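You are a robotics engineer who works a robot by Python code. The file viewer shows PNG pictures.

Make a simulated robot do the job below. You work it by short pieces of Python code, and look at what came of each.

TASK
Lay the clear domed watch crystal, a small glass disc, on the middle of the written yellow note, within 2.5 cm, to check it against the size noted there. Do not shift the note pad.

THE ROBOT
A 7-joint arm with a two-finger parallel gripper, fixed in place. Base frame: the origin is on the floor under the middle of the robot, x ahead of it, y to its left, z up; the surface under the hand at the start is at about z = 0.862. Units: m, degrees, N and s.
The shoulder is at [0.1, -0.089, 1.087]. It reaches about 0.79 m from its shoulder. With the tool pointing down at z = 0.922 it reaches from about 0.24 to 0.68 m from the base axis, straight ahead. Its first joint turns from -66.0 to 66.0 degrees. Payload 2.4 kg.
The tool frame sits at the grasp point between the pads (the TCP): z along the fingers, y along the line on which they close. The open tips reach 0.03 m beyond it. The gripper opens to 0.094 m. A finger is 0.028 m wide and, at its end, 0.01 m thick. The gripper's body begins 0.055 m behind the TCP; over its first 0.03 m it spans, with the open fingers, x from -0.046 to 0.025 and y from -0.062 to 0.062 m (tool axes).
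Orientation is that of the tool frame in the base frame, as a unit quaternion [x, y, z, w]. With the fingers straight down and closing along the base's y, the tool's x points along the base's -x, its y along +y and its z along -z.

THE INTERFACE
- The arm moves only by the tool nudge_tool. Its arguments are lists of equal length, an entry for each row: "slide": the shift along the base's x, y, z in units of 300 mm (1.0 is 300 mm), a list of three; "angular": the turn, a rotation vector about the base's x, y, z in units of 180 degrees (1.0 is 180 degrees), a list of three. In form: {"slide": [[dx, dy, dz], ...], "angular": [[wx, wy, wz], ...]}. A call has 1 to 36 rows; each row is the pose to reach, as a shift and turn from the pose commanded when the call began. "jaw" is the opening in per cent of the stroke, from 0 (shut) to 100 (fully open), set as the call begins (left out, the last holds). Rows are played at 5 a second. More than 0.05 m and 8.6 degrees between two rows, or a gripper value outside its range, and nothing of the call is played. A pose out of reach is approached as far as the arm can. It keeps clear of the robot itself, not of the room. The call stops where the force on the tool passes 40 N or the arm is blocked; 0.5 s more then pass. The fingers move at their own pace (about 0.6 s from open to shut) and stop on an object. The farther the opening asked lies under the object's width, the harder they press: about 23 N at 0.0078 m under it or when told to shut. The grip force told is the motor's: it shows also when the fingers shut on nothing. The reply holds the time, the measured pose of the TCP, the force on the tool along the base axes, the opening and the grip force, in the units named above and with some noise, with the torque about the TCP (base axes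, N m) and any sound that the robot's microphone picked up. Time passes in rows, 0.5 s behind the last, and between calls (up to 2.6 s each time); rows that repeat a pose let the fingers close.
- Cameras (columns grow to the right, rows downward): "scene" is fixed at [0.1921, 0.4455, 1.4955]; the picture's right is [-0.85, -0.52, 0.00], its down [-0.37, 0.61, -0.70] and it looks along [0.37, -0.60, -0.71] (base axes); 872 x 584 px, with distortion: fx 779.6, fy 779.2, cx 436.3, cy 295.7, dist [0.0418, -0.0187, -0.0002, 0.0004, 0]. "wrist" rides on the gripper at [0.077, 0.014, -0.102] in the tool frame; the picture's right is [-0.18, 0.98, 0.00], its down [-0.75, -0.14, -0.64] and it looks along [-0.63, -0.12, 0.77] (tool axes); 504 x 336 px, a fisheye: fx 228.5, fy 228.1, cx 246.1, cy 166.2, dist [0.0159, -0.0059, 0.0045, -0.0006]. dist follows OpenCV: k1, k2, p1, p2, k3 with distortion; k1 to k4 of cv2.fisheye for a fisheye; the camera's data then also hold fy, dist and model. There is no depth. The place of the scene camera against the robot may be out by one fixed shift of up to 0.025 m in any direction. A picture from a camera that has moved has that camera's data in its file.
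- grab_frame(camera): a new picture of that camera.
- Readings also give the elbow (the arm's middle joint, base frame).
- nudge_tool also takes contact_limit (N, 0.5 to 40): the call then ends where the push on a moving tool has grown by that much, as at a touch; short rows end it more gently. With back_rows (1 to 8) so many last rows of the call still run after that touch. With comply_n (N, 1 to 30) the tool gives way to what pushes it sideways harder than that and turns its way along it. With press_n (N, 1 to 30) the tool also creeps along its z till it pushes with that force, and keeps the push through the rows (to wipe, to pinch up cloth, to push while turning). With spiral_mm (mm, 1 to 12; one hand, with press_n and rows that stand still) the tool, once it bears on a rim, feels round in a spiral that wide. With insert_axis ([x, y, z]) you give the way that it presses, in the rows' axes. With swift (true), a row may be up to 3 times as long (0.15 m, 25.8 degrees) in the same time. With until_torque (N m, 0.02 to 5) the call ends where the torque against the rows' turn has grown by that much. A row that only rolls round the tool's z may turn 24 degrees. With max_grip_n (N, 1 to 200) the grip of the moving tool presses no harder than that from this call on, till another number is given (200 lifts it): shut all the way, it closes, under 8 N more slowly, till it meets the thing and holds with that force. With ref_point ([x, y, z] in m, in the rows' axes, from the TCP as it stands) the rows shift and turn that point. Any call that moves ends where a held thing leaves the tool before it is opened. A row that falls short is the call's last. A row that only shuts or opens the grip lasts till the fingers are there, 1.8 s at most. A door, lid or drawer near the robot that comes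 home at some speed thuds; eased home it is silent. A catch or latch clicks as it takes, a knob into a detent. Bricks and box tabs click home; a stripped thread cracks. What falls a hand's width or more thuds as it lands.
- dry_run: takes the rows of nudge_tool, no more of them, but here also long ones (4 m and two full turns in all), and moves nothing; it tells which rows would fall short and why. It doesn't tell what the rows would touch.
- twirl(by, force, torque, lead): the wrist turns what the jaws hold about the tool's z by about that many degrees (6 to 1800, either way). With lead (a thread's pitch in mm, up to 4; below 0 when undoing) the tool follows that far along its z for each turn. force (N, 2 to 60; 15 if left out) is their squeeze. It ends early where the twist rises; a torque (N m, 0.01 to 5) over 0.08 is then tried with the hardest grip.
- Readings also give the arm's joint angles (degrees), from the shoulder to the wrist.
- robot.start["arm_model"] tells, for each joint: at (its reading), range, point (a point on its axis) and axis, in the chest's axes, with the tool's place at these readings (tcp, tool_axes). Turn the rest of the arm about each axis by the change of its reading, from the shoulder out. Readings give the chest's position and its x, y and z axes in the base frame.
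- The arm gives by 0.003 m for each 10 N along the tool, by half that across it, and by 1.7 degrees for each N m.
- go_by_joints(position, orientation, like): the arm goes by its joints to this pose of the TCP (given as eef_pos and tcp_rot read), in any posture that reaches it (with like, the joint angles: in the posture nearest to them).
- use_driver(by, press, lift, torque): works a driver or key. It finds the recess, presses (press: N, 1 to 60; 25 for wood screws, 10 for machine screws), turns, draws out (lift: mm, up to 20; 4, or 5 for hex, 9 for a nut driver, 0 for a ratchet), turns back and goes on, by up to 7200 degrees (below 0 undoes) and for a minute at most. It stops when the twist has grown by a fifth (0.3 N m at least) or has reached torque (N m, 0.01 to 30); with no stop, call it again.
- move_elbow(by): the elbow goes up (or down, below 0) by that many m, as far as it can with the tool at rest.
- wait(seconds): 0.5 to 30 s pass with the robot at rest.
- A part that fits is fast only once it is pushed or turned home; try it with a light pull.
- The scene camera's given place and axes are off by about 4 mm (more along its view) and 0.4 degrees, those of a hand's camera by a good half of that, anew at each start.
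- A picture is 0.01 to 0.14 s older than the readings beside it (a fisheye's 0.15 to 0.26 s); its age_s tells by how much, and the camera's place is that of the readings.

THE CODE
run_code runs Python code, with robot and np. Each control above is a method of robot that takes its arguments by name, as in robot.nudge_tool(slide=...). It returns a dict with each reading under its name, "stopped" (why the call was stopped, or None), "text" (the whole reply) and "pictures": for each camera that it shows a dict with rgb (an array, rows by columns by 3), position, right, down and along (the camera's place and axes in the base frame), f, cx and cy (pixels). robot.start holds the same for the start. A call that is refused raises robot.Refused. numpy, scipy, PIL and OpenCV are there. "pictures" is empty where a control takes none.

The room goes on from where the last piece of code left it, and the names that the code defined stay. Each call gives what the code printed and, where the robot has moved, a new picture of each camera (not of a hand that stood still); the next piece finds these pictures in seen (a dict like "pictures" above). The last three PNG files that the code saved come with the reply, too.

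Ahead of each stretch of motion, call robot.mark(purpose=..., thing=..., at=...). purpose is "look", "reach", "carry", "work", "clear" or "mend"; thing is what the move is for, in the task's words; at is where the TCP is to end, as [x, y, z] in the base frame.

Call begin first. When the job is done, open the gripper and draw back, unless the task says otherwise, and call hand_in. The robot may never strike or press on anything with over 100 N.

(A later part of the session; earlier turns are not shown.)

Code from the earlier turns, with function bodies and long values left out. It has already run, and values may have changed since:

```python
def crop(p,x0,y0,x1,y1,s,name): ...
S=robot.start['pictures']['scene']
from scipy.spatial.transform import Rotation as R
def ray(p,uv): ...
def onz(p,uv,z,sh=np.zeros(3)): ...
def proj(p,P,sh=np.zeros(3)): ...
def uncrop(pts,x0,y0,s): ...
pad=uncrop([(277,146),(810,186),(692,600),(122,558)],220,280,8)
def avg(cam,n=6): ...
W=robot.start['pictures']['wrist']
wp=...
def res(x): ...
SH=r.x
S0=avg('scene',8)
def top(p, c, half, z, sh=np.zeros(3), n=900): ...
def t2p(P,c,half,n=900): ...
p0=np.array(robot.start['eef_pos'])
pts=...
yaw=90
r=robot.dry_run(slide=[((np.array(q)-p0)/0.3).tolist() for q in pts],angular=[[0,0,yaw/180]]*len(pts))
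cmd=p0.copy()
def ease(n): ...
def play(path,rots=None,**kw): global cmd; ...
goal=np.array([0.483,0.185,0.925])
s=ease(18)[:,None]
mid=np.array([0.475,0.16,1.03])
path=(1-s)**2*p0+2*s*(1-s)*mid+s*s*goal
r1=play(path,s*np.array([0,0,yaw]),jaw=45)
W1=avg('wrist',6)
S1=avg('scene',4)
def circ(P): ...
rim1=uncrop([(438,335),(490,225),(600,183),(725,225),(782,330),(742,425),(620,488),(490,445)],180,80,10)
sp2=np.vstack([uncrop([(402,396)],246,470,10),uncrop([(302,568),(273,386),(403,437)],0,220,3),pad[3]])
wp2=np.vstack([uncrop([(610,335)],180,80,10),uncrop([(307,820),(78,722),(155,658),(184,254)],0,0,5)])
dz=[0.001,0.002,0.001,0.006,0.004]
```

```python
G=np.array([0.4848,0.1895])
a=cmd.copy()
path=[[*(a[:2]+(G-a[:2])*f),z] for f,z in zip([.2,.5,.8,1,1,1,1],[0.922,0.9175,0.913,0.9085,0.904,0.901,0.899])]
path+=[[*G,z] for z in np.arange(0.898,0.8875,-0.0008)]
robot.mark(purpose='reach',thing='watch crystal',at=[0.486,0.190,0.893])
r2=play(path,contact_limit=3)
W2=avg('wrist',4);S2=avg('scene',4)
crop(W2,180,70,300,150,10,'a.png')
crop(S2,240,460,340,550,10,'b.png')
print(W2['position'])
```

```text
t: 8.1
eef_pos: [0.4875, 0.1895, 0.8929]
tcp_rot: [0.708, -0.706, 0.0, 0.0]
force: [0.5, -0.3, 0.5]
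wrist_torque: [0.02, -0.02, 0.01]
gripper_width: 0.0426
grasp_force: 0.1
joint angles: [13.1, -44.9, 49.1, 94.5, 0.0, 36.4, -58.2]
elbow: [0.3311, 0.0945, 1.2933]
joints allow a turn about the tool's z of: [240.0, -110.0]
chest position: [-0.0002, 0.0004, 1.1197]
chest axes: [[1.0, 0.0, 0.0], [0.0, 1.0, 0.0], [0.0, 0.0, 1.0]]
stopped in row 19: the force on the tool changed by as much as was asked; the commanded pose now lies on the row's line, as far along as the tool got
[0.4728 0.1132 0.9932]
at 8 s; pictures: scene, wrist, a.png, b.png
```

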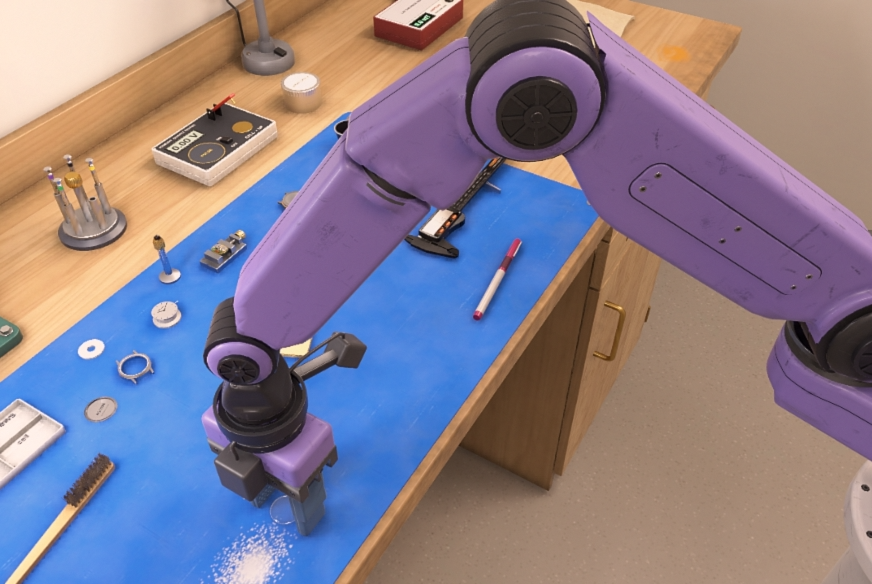

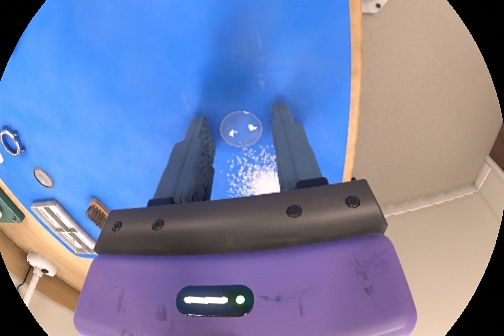

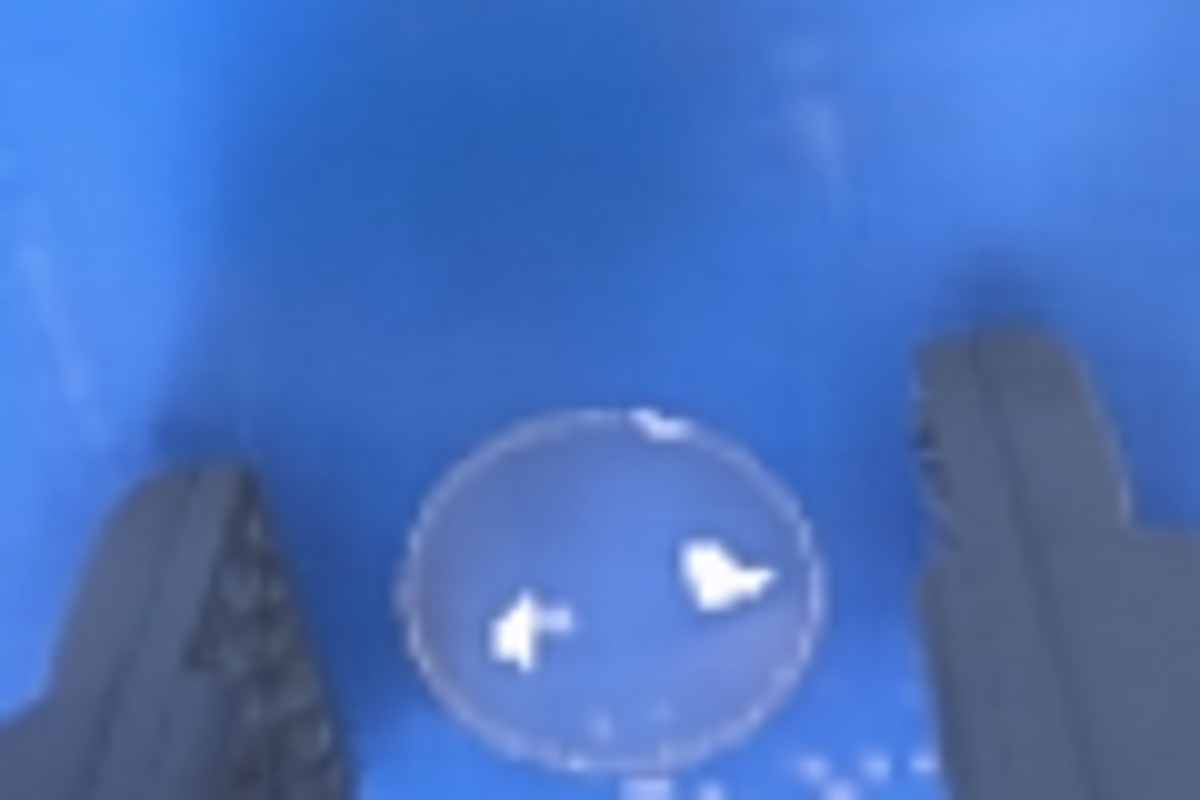

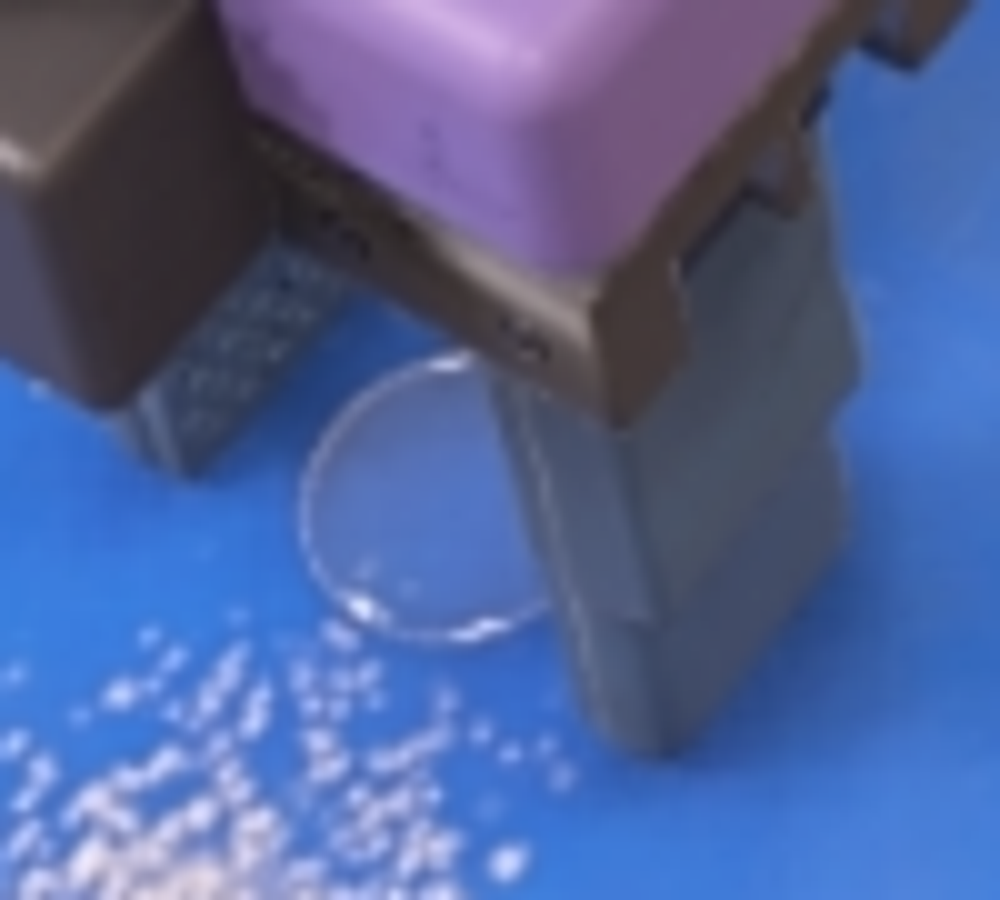

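```python
cmd=np.array([*G,0.8907])
zgrasp=cmd[2]
r3=play([cmd]*3,jaw=0,max_grip_n=7)
W3=avg('wrist',4);S3=avg('scene',4)
crop(W3,180,80,300,160,10,'a.png')
crop(S3,240,460,340,550,10,'b.png')
print(W3['position'])
```

```text
t: 10.1
eef_pos: [0.4873, 0.1893, 0.8929]
tcp_rot: [0.708, -0.706, 0.0, 0.0]
force: [-0.6, 0.9, 0.4]
mean force: [0.17, 0.01, -0.08]
wrist_torque: [-0.03, -0.01, -0.01]
gripper_width: 0.028
grasp_force: 5.4
joint angles: [13.1, -44.9, 49.1, 94.5, 0.0, 36.4, -58.2]
elbow: [0.3311, 0.0945, 1.2933]
joints allow a turn about the tool's z of: [240.0, -110.0]
chest position: [-0.0002, 0.0004, 1.1197]
chest axes: [[1.0, 0.0, 0.0], [0.0, 1.0, 0.0], [0.0, 0.0, 1.0]]
[0.4727 0.113  0.9932]
at 10 s; pictures: scene, wrist, a.png, b.png
```

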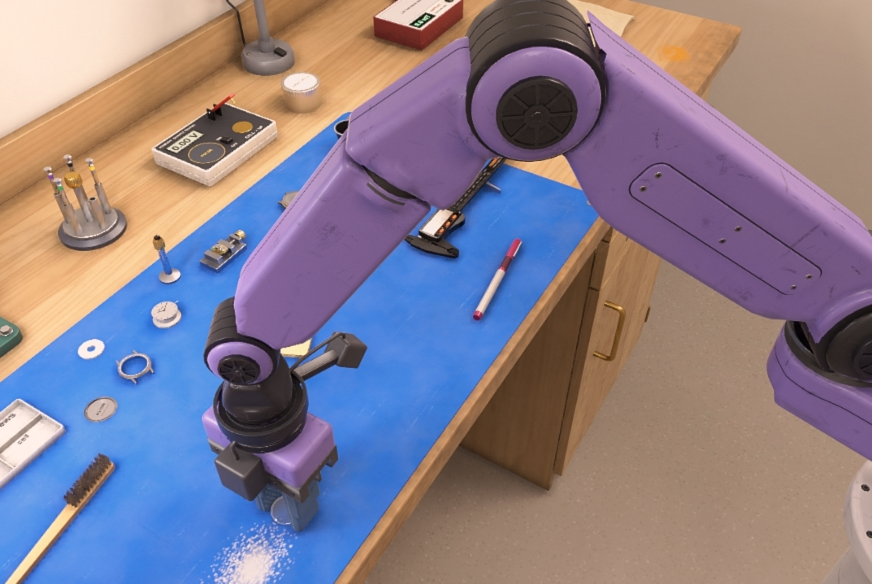

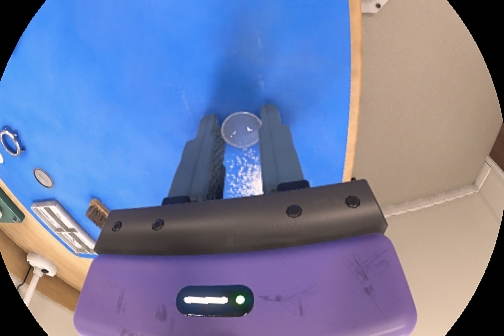

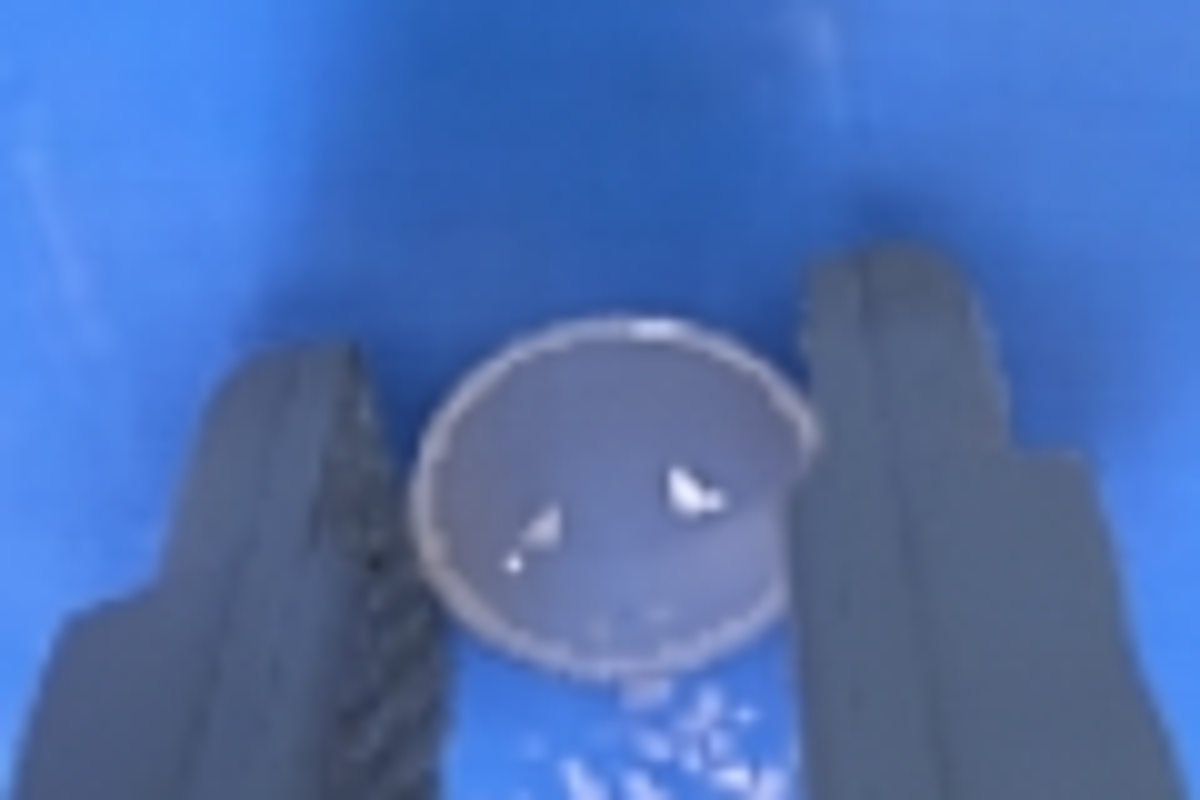

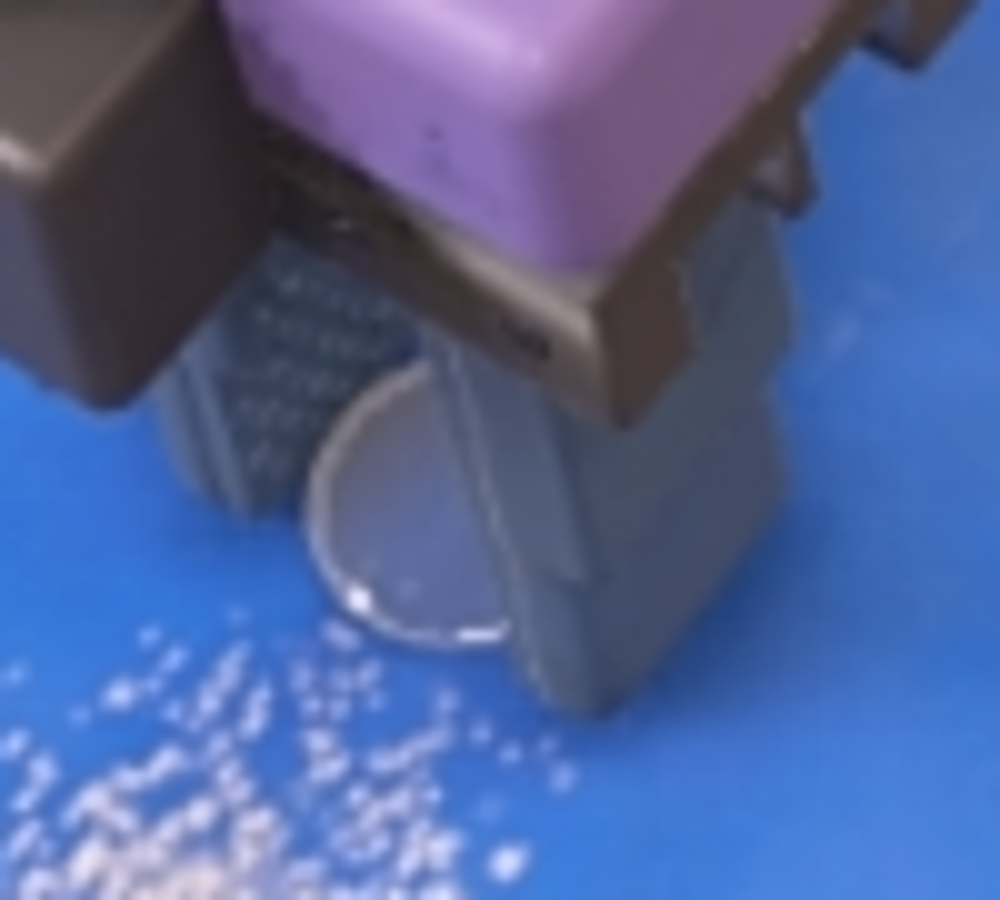

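```python
T=G+np.array([0.1444,-0.1665])
a=cmd.copy();b=np.array([*T,zgrasp+0.018])
n=22;t=np.arange(1,n+1)/n
sm=lambda x:(lambda u:u*u*(3-2*u))(np.clip(x,0,1))
h=sm((t-0.14)/0.82)
z=a[2]+0.032*sm(t/0.36)-0.014*sm((t-0.66)/0.34)
path=np.c_[a[:2]+(b[:2]-a[:2])*h[:,None],z]
robot.mark(purpose='carry',thing='watch crystal',at=[0.631,0.023,0.897])
r4=play(path)
W4=avg('wrist',4);S4=avg('scene',4)
crop(W4,150,50,330,200,6,'a.png')
crop(S4,220,270,340,370,8,'b.png')
print(W4['position'])
```

```text
t: 12.3
eef_pos: [0.5204, 0.15, 0.9239]
tcp_rot: [0.708, -0.706, -0.001, -0.001]
force: [0.4, 0.1, 0.1]
wrist_torque: [0.0, 0.03, -0.02]
gripper_width: 0.0192
grasp_force: 0.0
joint angles: [15.4, -40.7, 46.8, 90.2, 0.1, 43.0, -64.8]
elbow: [0.3374, 0.0608, 1.2997]
joints allow a turn about the tool's z of: [240.0, -110.0]
chest position: [-0.0002, 0.0004, 1.1197]
chest axes: [[1.0, 0.0, 0.0], [0.0, 1.0, 0.0], [0.0, 0.0, 1.0]]
stopped in row 9: the held thing left the tool; the commanded pose is now the measured one
[0.5066 0.0726 1.0254]
at 13 s; pictures: scene, wrist, a.png, b.png
```

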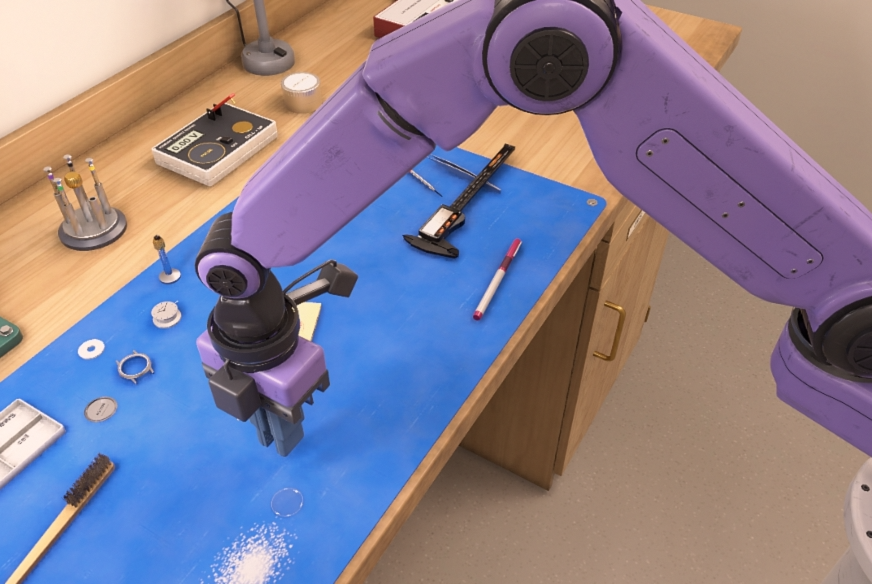

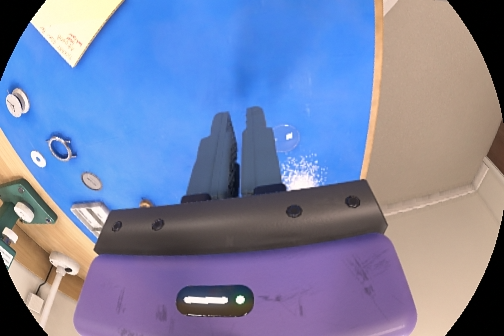

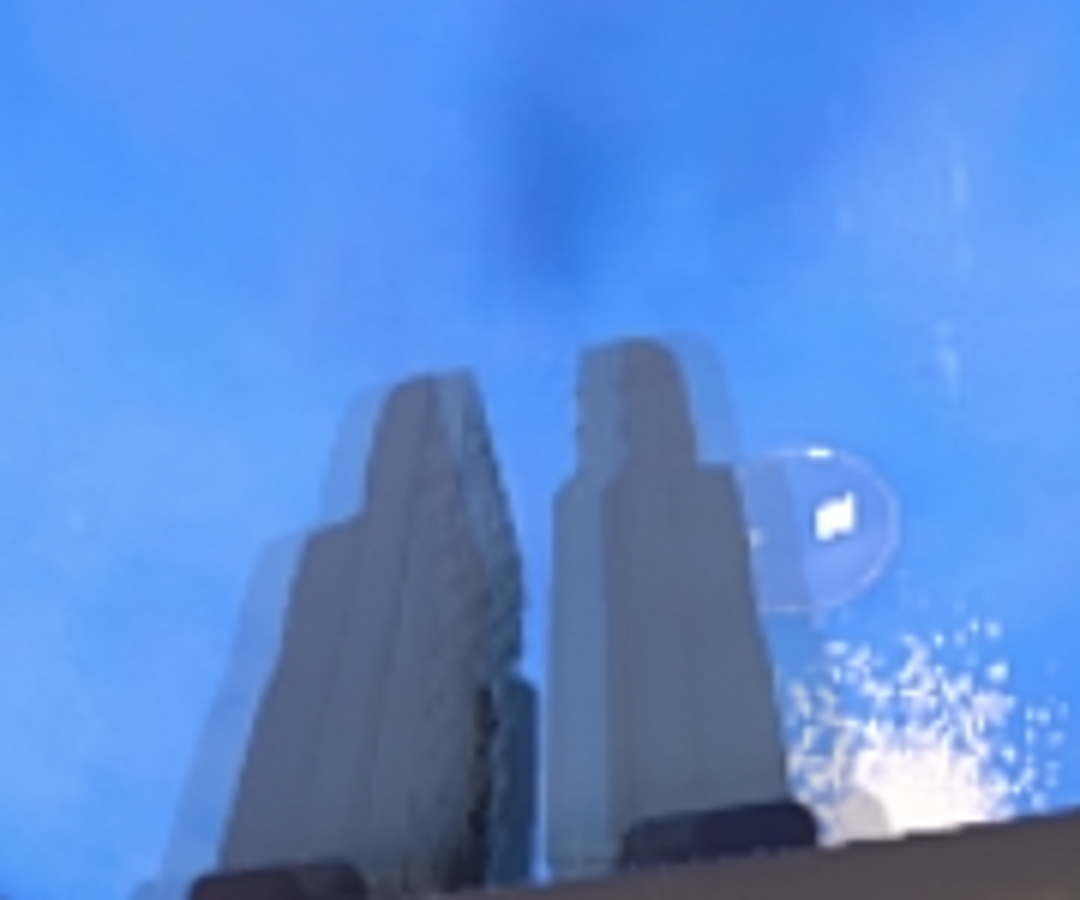

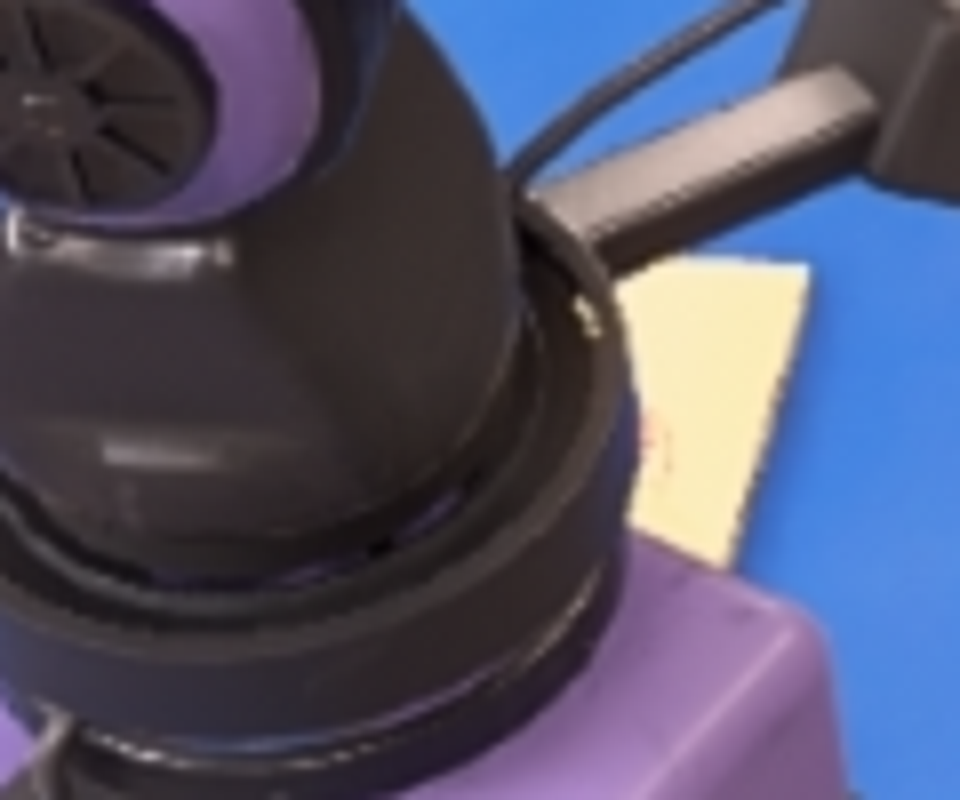

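```python
W4=avg('wrist',6);S4=avg('scene',8)
im=np.hstack([S0['rgb'][480:530,262:312],S4['rgb'][480:530,262:312]])
crop(im,0,0,100,50,15,'a.png')
crop(W4,200,90,320,170,10,'b.png')
im=np.hstack([W2['rgb'][95:160,205:280],W3['rgb'][95:160,205:280]])
crop(im,0,0,150,65,10,'c.png')
print(W4['position'])
AM=robot.start['arm_model']
def fk(q):
    p=np.array(AM['tcp']);A=np.array(AM['tool_axes'])
    for i in range(6,-1,-1):
        Rr=R.from_rotvec(np.array(AM['axis'][i])*np.radians(q[i]-AM['at'][i]))
        p=Rr.apply(p-AM['point'][i])+AM['point'][i];A=Rr.apply(A)
    return p+np.array(robot.start['chest position']),A
for r in (r1,r2,r3,r4):
    w=r['pictures']['wrist']
    print(fk(r['joint angles'])[0],fk(r['joint angles'])[1][2],r['eef_pos'],w['position'],w['right'])
```

```text
[0.5066 0.0726 1.0254]
Traceback (most recent call last):
  File "code11", line 17, in <module>
    w=r['pictures']['wrist']
      ~~~~~~~~~~~~~^^^^^^^^^
KeyError: 'wrist'
at 13 s; pictures: a.png, b.png, c.png
```

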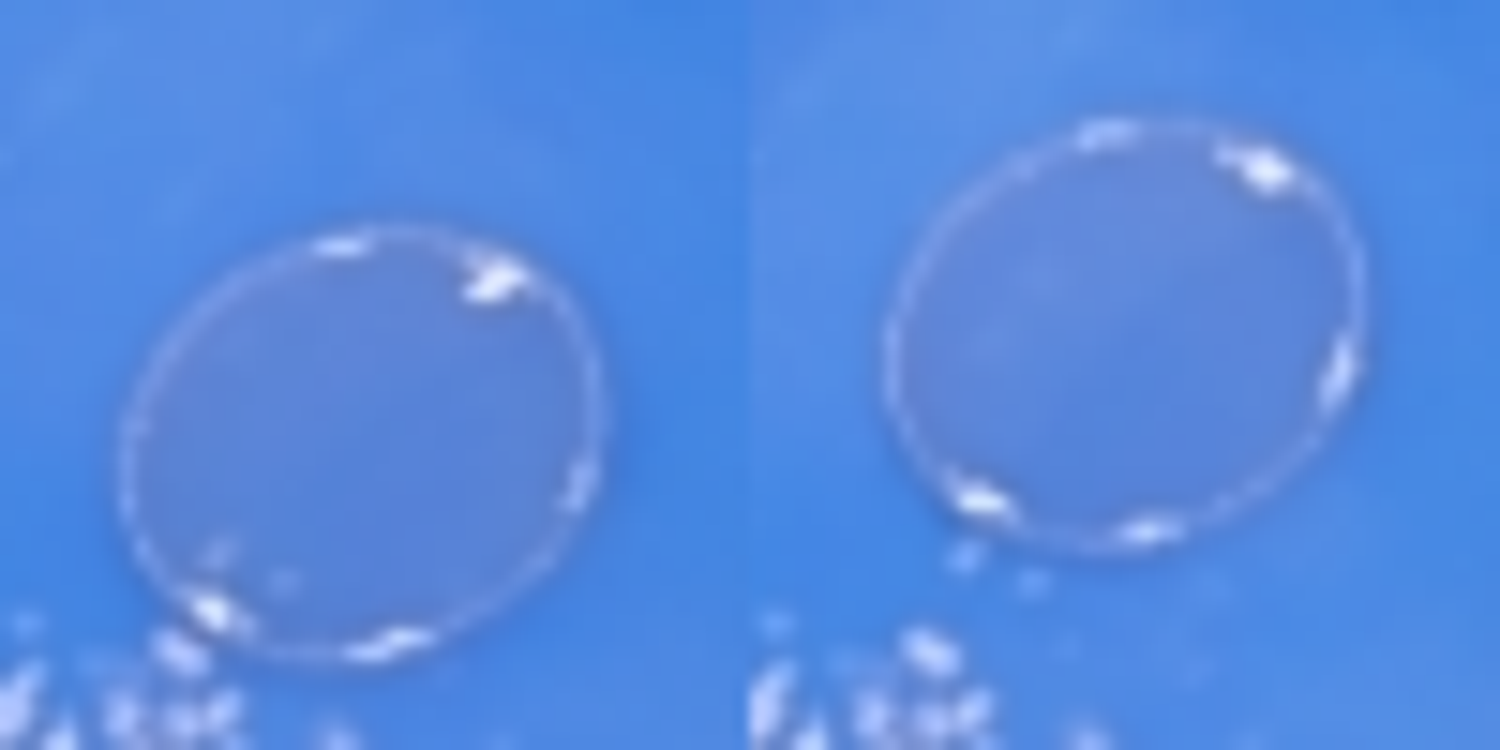

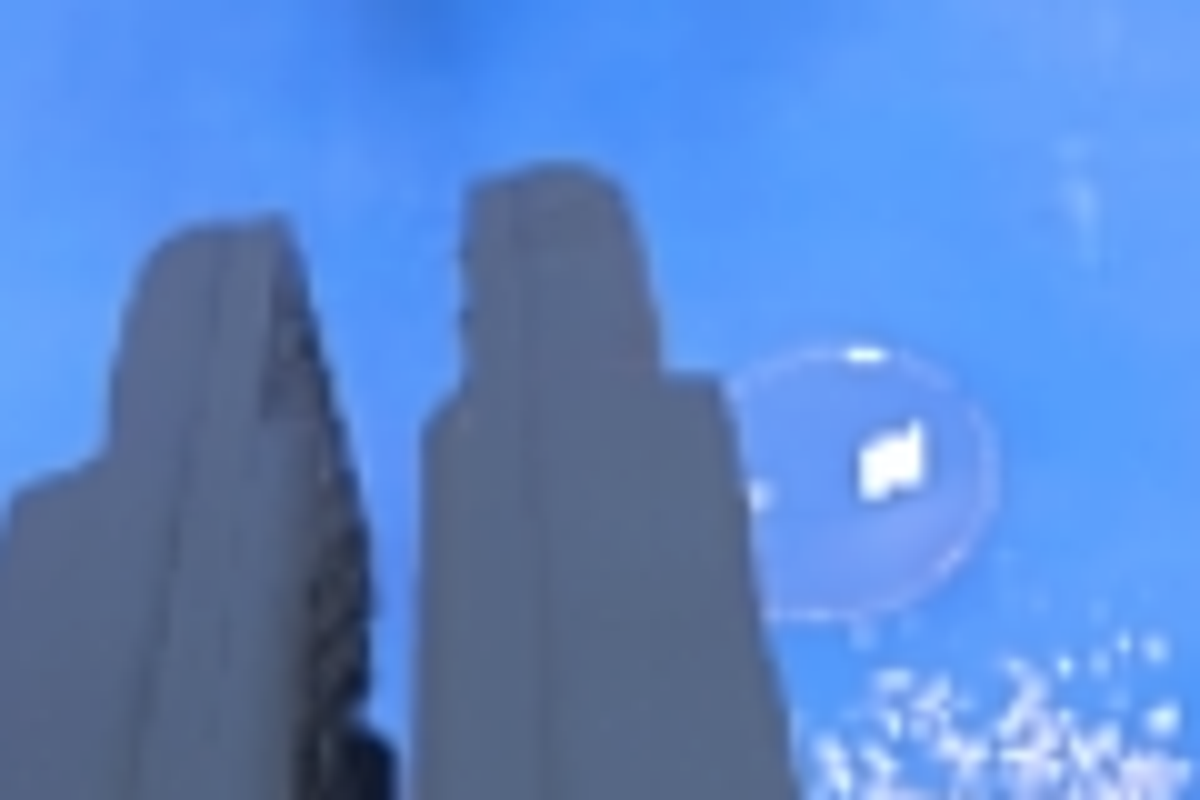

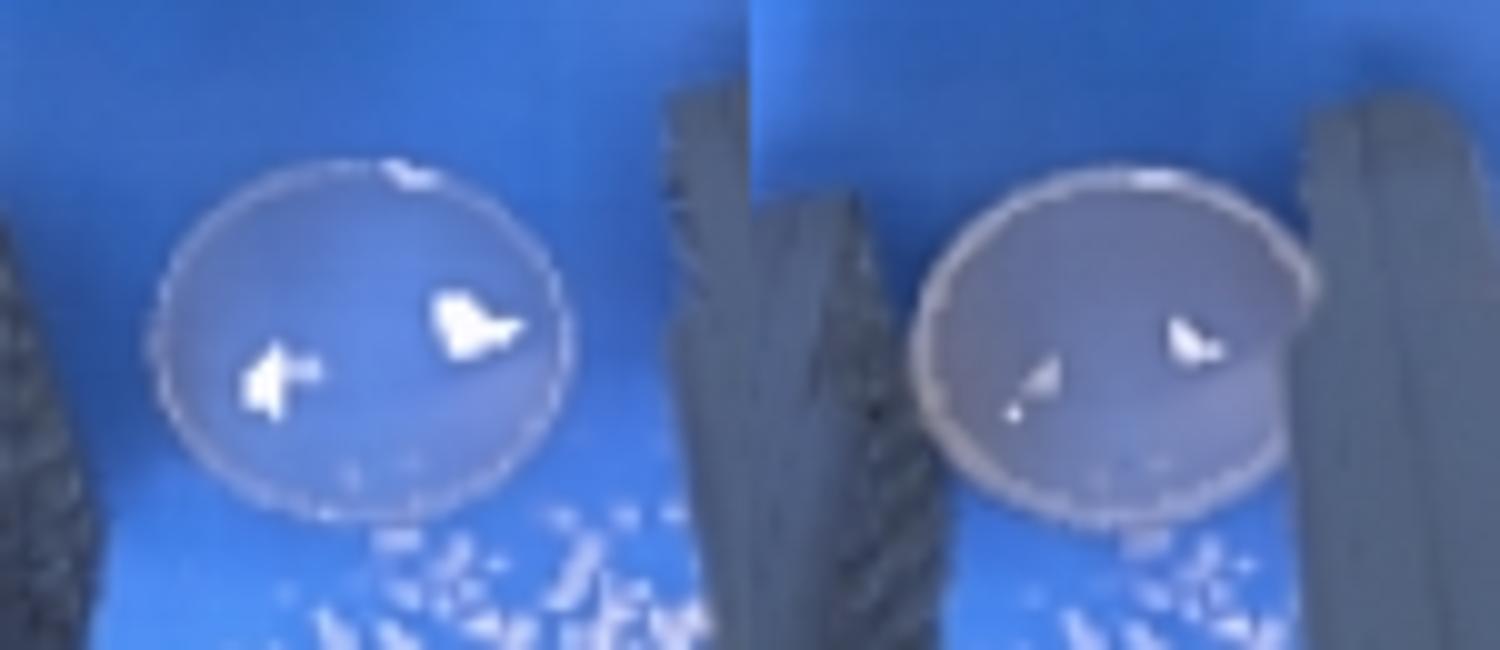

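```python
for r,w in ((robot.start,W),(r1,W1),(r2,W2),(r3,W3),(r4,W4)):
    print(fk(r['joint angles'])[0],fk(r['joint angles'])[1][2],r['eef_pos'],w['position'],w['right'])
ra=uncrop([(125,480),(190,320),(390,232),(560,300),(600,410),(545,560),(330,658),(165,580)],262,480,15)
rb=uncrop([(890-750,370),(960-750,205),(1160-750,125),(1325-750,200),(1362-750,300),(1305-750,455),(1090-750,548),(925-750,468)],262,480,15)
ca,cb=circ(onz(S,ra,.863,SH)),circ(onz(S,rb,.863,SH));print(ca,cb,cb[0]-ca[0])
print(circ(onz(W4,uncrop([(735,385),(850,345),(950,385),(995,465),(950,560),(880,608),(790,616)],200,90,10),0.863)))
rim2=uncrop([(405,595),(460,470),(600,412),(760,475),(820,590),(770,705),(620,770),(470,720)],180,70,10)
print(circ(onz(W2,rim2,0.863)),circ(onz(W1,rim1,0.863)))
rim3=uncrop([(415,500),(475,375),(620,320),(770,385),(812,440),(770,615),(630,675),(480,630)],180,80,10)
print(circ(onz(W3,rim3,0.863)))
```

```text
[ 0.4056 -0.1563  1.1388] [ 0.0001 -0.0001 -1.    ] [0.4052, -0.1564, 1.1386] [ 0.3298 -0.1417  1.2405] [0.1849 0.9828 0.001 ]
[0.4839 0.186  0.925 ] [ 0.0007 -0.0009 -1.    ] [0.4845, 0.1862, 0.925] [0.4704 0.1082 1.0275] [-0.9834  0.1811 -0.0012]
[0.4859 0.1905 0.8918] [ 0.0001  0.0001 -1.    ] [0.4875, 0.1895, 0.8929] [0.4728 0.1132 0.9932] [-0.9833  0.1821 -0.0009]
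[0.4859 0.1905 0.8918] [ 0.0001  0.0001 -1.    ] [0.4873, 0.1893, 0.8929] [0.4727 0.113  0.9932] [-0.9833  0.1821 -0.0008]
[0.5205 0.1502 0.9233] [-0.0004  0.0011 -1.    ] [0.5204, 0.15, 0.9239] [0.5066 0.0726 1.0254] [-0.9832  0.1828  0.001 ]
(array([0.4828, 0.1834]), np.float64(0.02770943169871855)) (array([0.4867, 0.1775]), np.float64(0.027855595638282927)) [ 0.0039 -0.0059]
(array([0.4949, 0.1819]), np.float64(0.02751784272938131))
(array([0.4906, 0.1888]), np.float64(0.02737500859217101)) (array([0.4901, 0.1888]), np.float64(0.027385079628302524))
(array([0.4902, 0.1892]), np.float64(0.02718521986504242))
at 13 s; pictures: none, as the robot has not moved
```

```python
cmd=fk(r4['joint angles'])[0]
G=np.array([0.4898,0.1845])
a=cmd.copy();n=8;t=np.arange(1,n+1)/n
path=np.c_[a[:2]+(G-a[:2])*sm(t/0.85)[:,None],a[2]+(0.899-a[2])*sm((t-0.15)/0.85)]
robot.mark(purpose='mend',thing='watch crystal',at=[0.490,0.1845,0.892])
r5=play(path,jaw=41)
assert r5['stopped'] is None and r5['gripper_width']>0.036
print(fk(r5['joint angles'])[0])
assert np.linalg.norm(fk(r5['joint angles'])[0][:2]-G)<0.0025
r6=play([[*G,z] for z in [0.897,0.895,0.8937]+list(np.arange(0.8928,0.888,-0.0005))],contact_limit=3)
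print(fk(r6['joint angles']))
W6=avg('wrist',4);S6=avg('scene',4)
crop(W6,180,80,300,160,10,'a.png')
crop(S6,240,455,340,545,10,'b.png')
print(W6['position'])
```

```text
t: 15.1
eef_pos: [0.4896, 0.1845, 0.8991]
tcp_rot: [0.708, -0.706, -0.001, 0.0]
force: [0.5, -0.9, 0.1]
wrist_torque: [-0.02, -0.02, 0.0]
gripper_width: 0.0385
grasp_force: 0.0
joint angles: [13.0, -43.8, 48.1, 94.6, 0.2, 37.3, -59.5]
elbow: [0.3332, 0.0913, 1.2955]
joints allow a turn about the tool's z of: [240.0, -110.0]
chest position: [-0.0002, 0.0004, 1.1197]
chest axes: [[1.0, 0.0, 0.0], [0.0, 1.0, 0.0], [0.0, 0.0, 1.0]]
[0.4896 0.1849 0.8988]
t: 17.6
eef_pos: [0.4884, 0.1843, 0.8916]
tcp_rot: [0.708, -0.706, -0.001, 0.0]
force: [-0.6, -0.2, 0.0]
wrist_torque: [0.01, -0.02, 0.02]
gripper_width: 0.0385
grasp_force: 0.1
joint angles: [13.0, -43.7, 49.1, 94.6, 0.2, 36.4, -59.5]
elbow: [0.3366, 0.0908, 1.2901]
joints allow a turn about the tool's z of: [240.0, -110.0]
chest position: [-0.0002, 0.0004, 1.1197]
chest axes: [[1.0, 0.0, 0.0], [0.0, 1.0, 0.0], [0.0, 0.0, 1.0]]
stopped in row 10: the force on the tool changed by as much as was asked; the commanded pose now lies on the row's line, as far along as the tool got
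(array([0.4893, 0.1839, 0.8915]), array([[ 0.0007, -1.    , -0.0009],
       [-1.    , -0.0007,  0.0024],
       [-0.0024,  0.0009, -1.    ]]))
[0.4747 0.1069 0.9933]
at 18 s; pictures: scene, wrist, a.png, b.png
```

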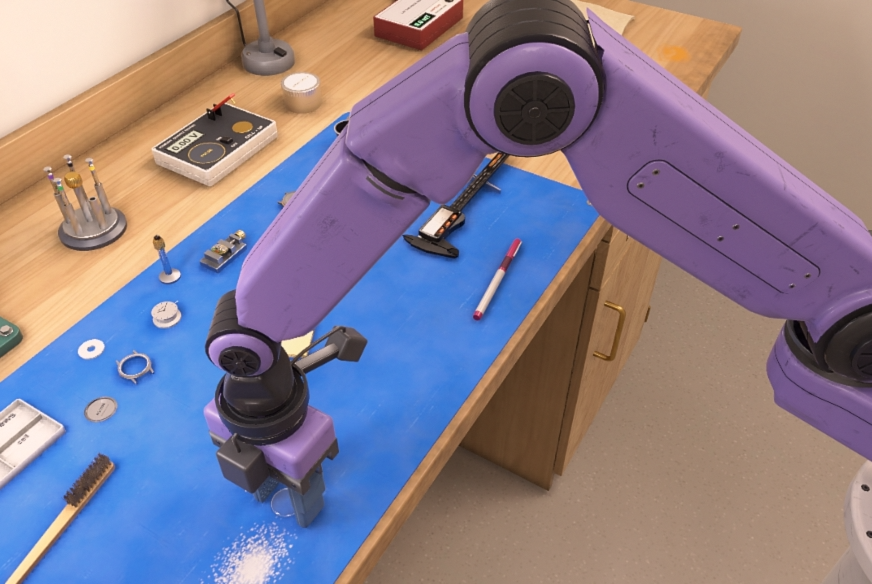

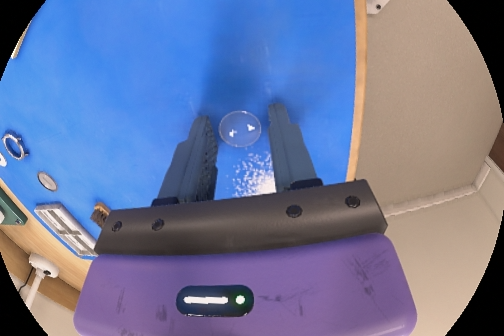

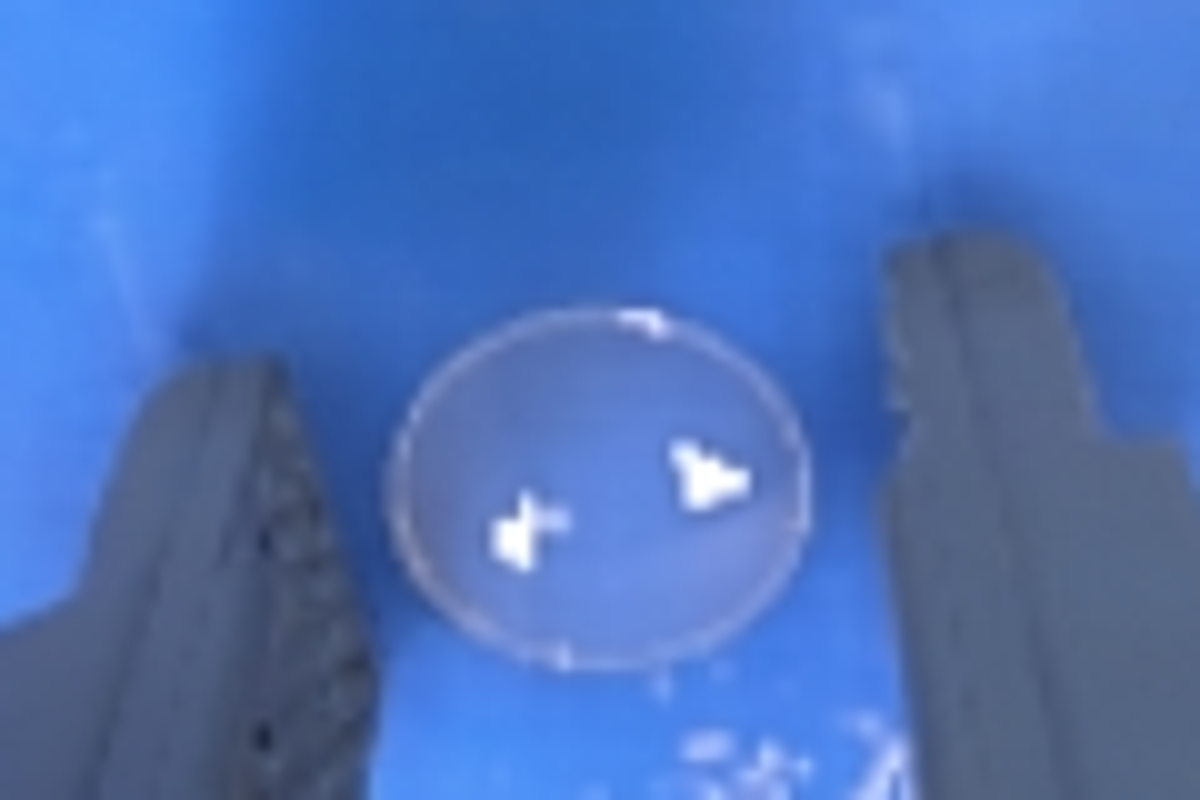

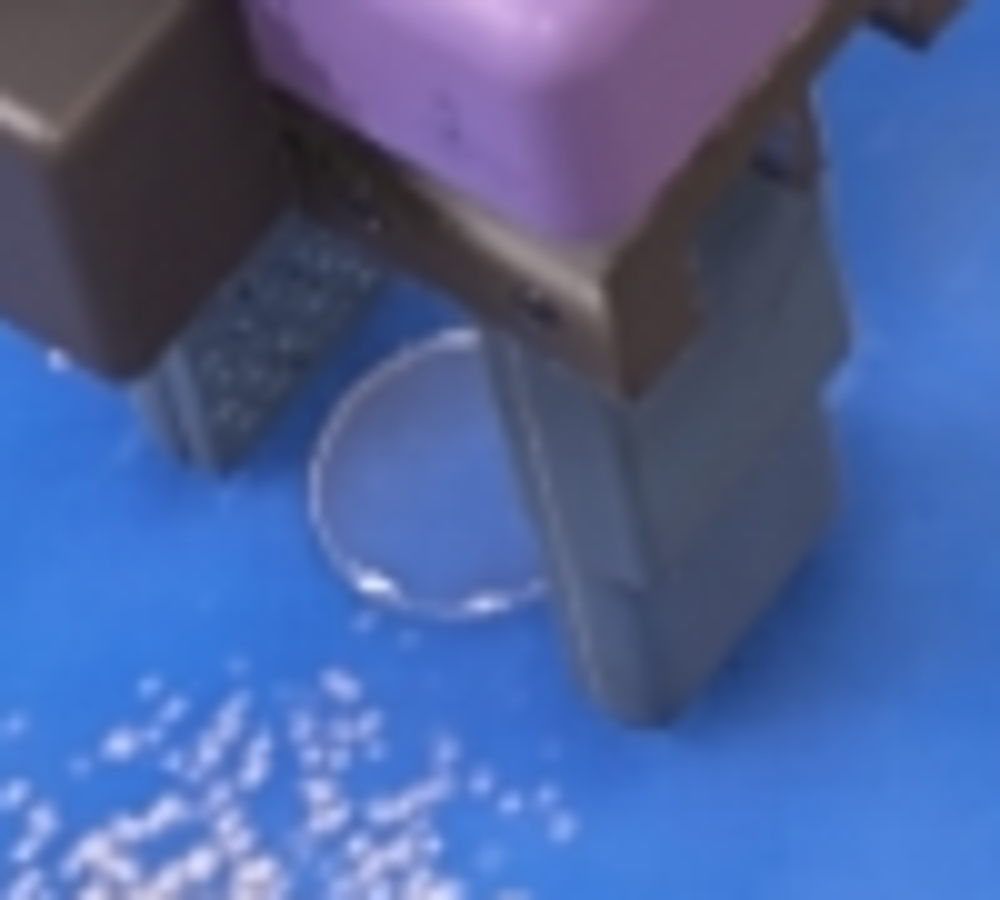

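```python
cmd=np.array([*G,0.8916])
r7=play([cmd+[0,0,-0.0012]]*4)
print(fk(r7['joint angles'])[0])
if r7['mean force'][2]>1.2:
    r8=play([cmd]*4,jaw=0,max_grip_n=11)
    print(fk(r8['joint angles'])[0])
W8=avg('wrist',4);S8=avg('scene',4)
crop(W8,180,80,300,160,10,'a.png')
crop(S8,240,455,340,545,10,'b.png')
print(W8['position'])
```

```text
t: 18.4
eef_pos: [0.4885, 0.1843, 0.8915]
tcp_rot: [0.708, -0.706, -0.001, -0.001]
force: [-0.9, -1.1, 2.6]
mean force: [-0.45, 0.22, 2.9]
wrist_torque: [-0.03, 0.0, -0.01]
gripper_width: 0.0385
grasp_force: 0.2
joint angles: [12.9, -43.7, 49.1, 94.6, 0.1, 36.3, -59.3]
elbow: [0.3351, 0.0915, 1.2918]
joints allow a turn about the tool's z of: [240.0, -110.0]
chest position: [-0.0002, 0.0004, 1.1197]
chest axes: [[1.0, 0.0, 0.0], [0.0, 1.0, 0.0], [0.0, 0.0, 1.0]]
[0.4894 0.1847 0.8915]
t: 20.2
eef_pos: [0.4888, 0.1843, 0.8915]
tcp_rot: [0.708, -0.706, 0.0, 0.0]
force: [-1.2, 0.4, 3.2]
mean force: [-0.27, -0.13, 2.97]
wrist_torque: [-0.04, 0.0, 0.0]
gripper_width: 0.028
grasp_force: 11.5
joint angles: [12.9, -43.7, 49.1, 94.5, 0.0, 36.4, -59.3]
elbow: [0.3351, 0.0915, 1.2918]
joints allow a turn about the tool's z of: [240.0, -110.0]
chest position: [-0.0002, 0.0004, 1.1197]
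chest axes: [[1.0, 0.0, 0.0], [0.0, 1.0, 0.0], [0.0, 0.0, 1.0]]
[0.4898 0.1847 0.8918]
[0.4749 0.1072 0.9933]
at 20 s; pictures: scene, wrist, a.png, b.png
```

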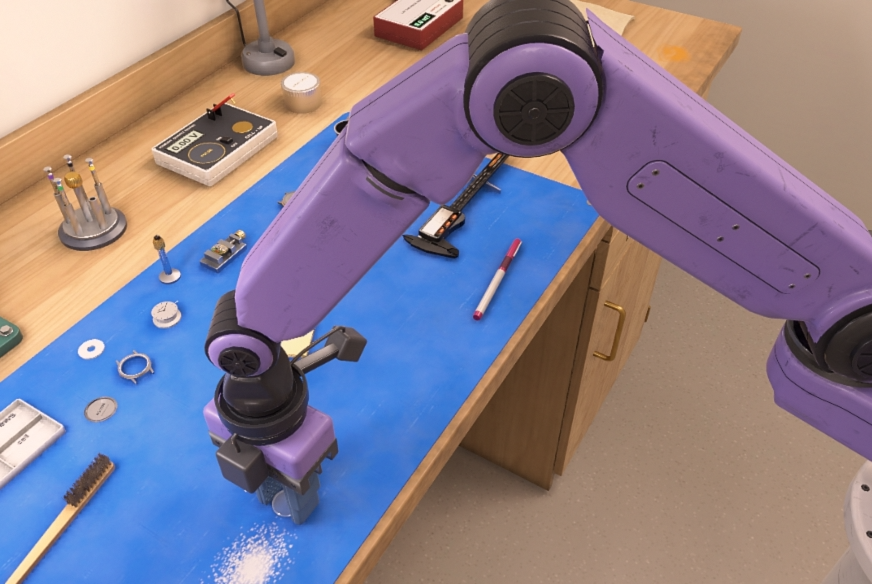

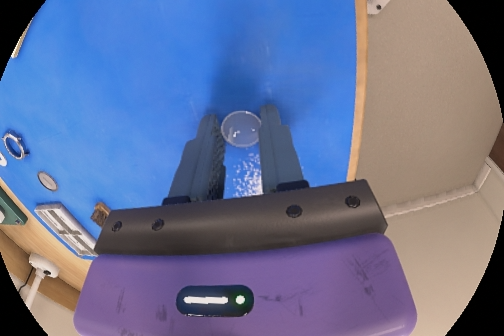

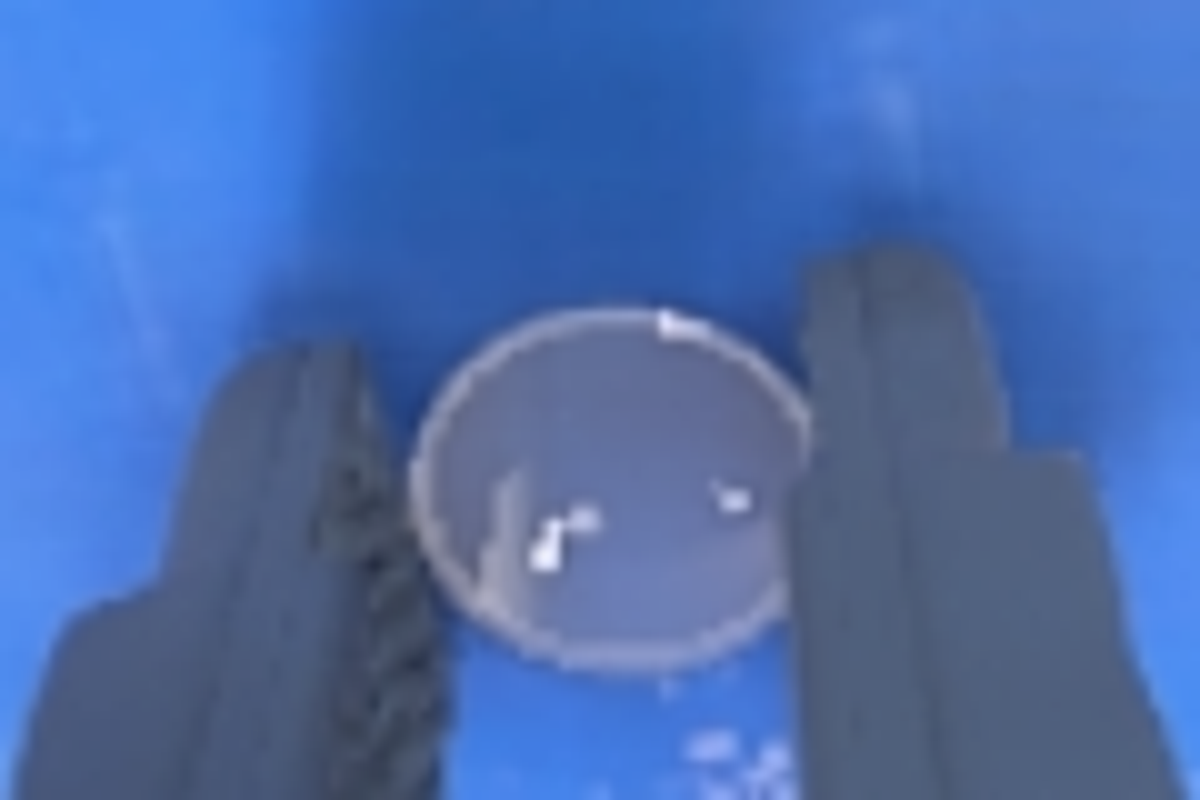

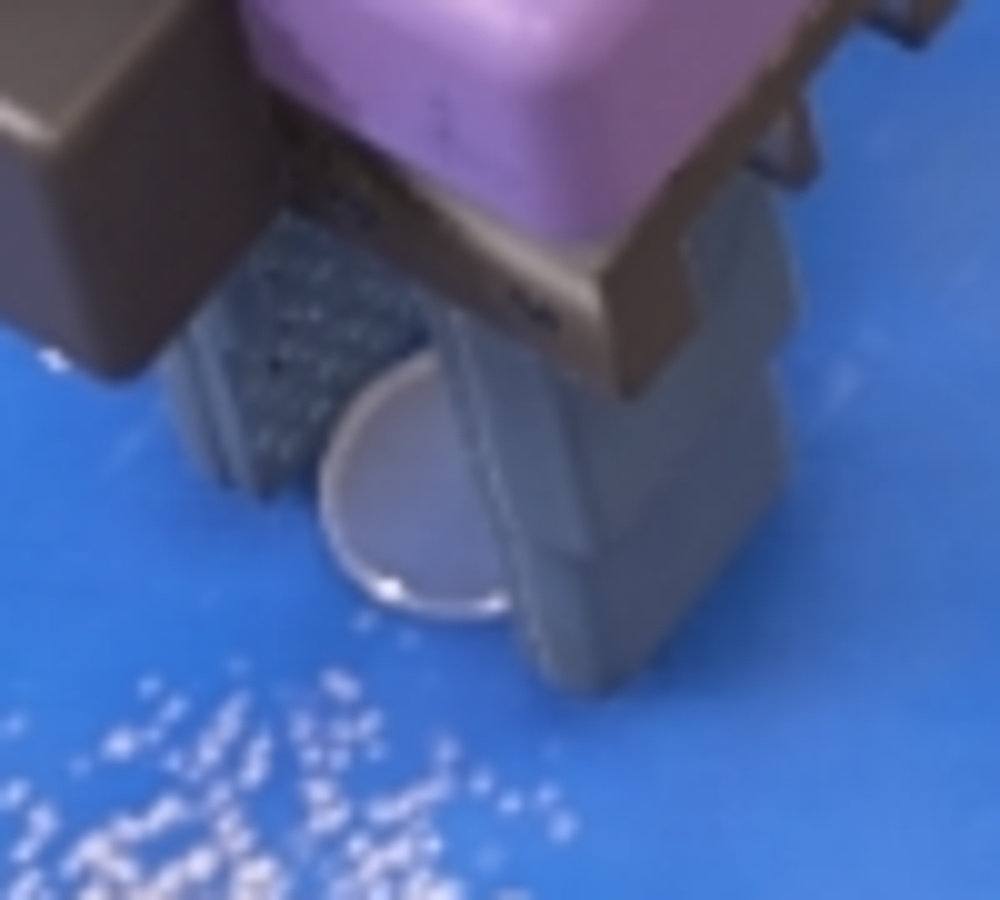

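```python
zm=0.8913
robot.mark(purpose='carry',thing='watch crystal',at=[0.631,0.024,0.896])
r9=play([[*G,z] for z in cmd[2]+(zm+0.004-cmd[2])*ease(6)])
W9=avg('wrist',3);S9=avg('scene',3)
im=np.hstack([W8['rgb'][95:160,205:280],W9['rgb'][95:160,205:280]])
crop(im,0,0,150,65,10,'a.png')
crop(S9,240,455,340,545,10,'b.png')
```

```text
t: 21.5
eef_pos: [0.4895, 0.1835, 0.8946]
tcp_rot: [0.708, -0.706, 0.0, 0.0]
force: [-0.6, -0.6, -0.5]
wrist_torque: [0.01, -0.01, -0.02]
gripper_width: 0.028
grasp_force: 10.4
joint angles: [12.9, -43.7, 48.6, 94.6, 0.0, 36.8, -59.3]
elbow: [0.3332, 0.0916, 1.2929]
joints allow a turn about the tool's z of: [240.0, -110.0]
chest position: [-0.0002, 0.0004, 1.1197]
chest axes: [[1.0, 0.0, 0.0], [0.0, 1.0, 0.0], [0.0, 0.0, 1.0]]
at 22 s; pictures: scene, wrist, a.png, b.png
```

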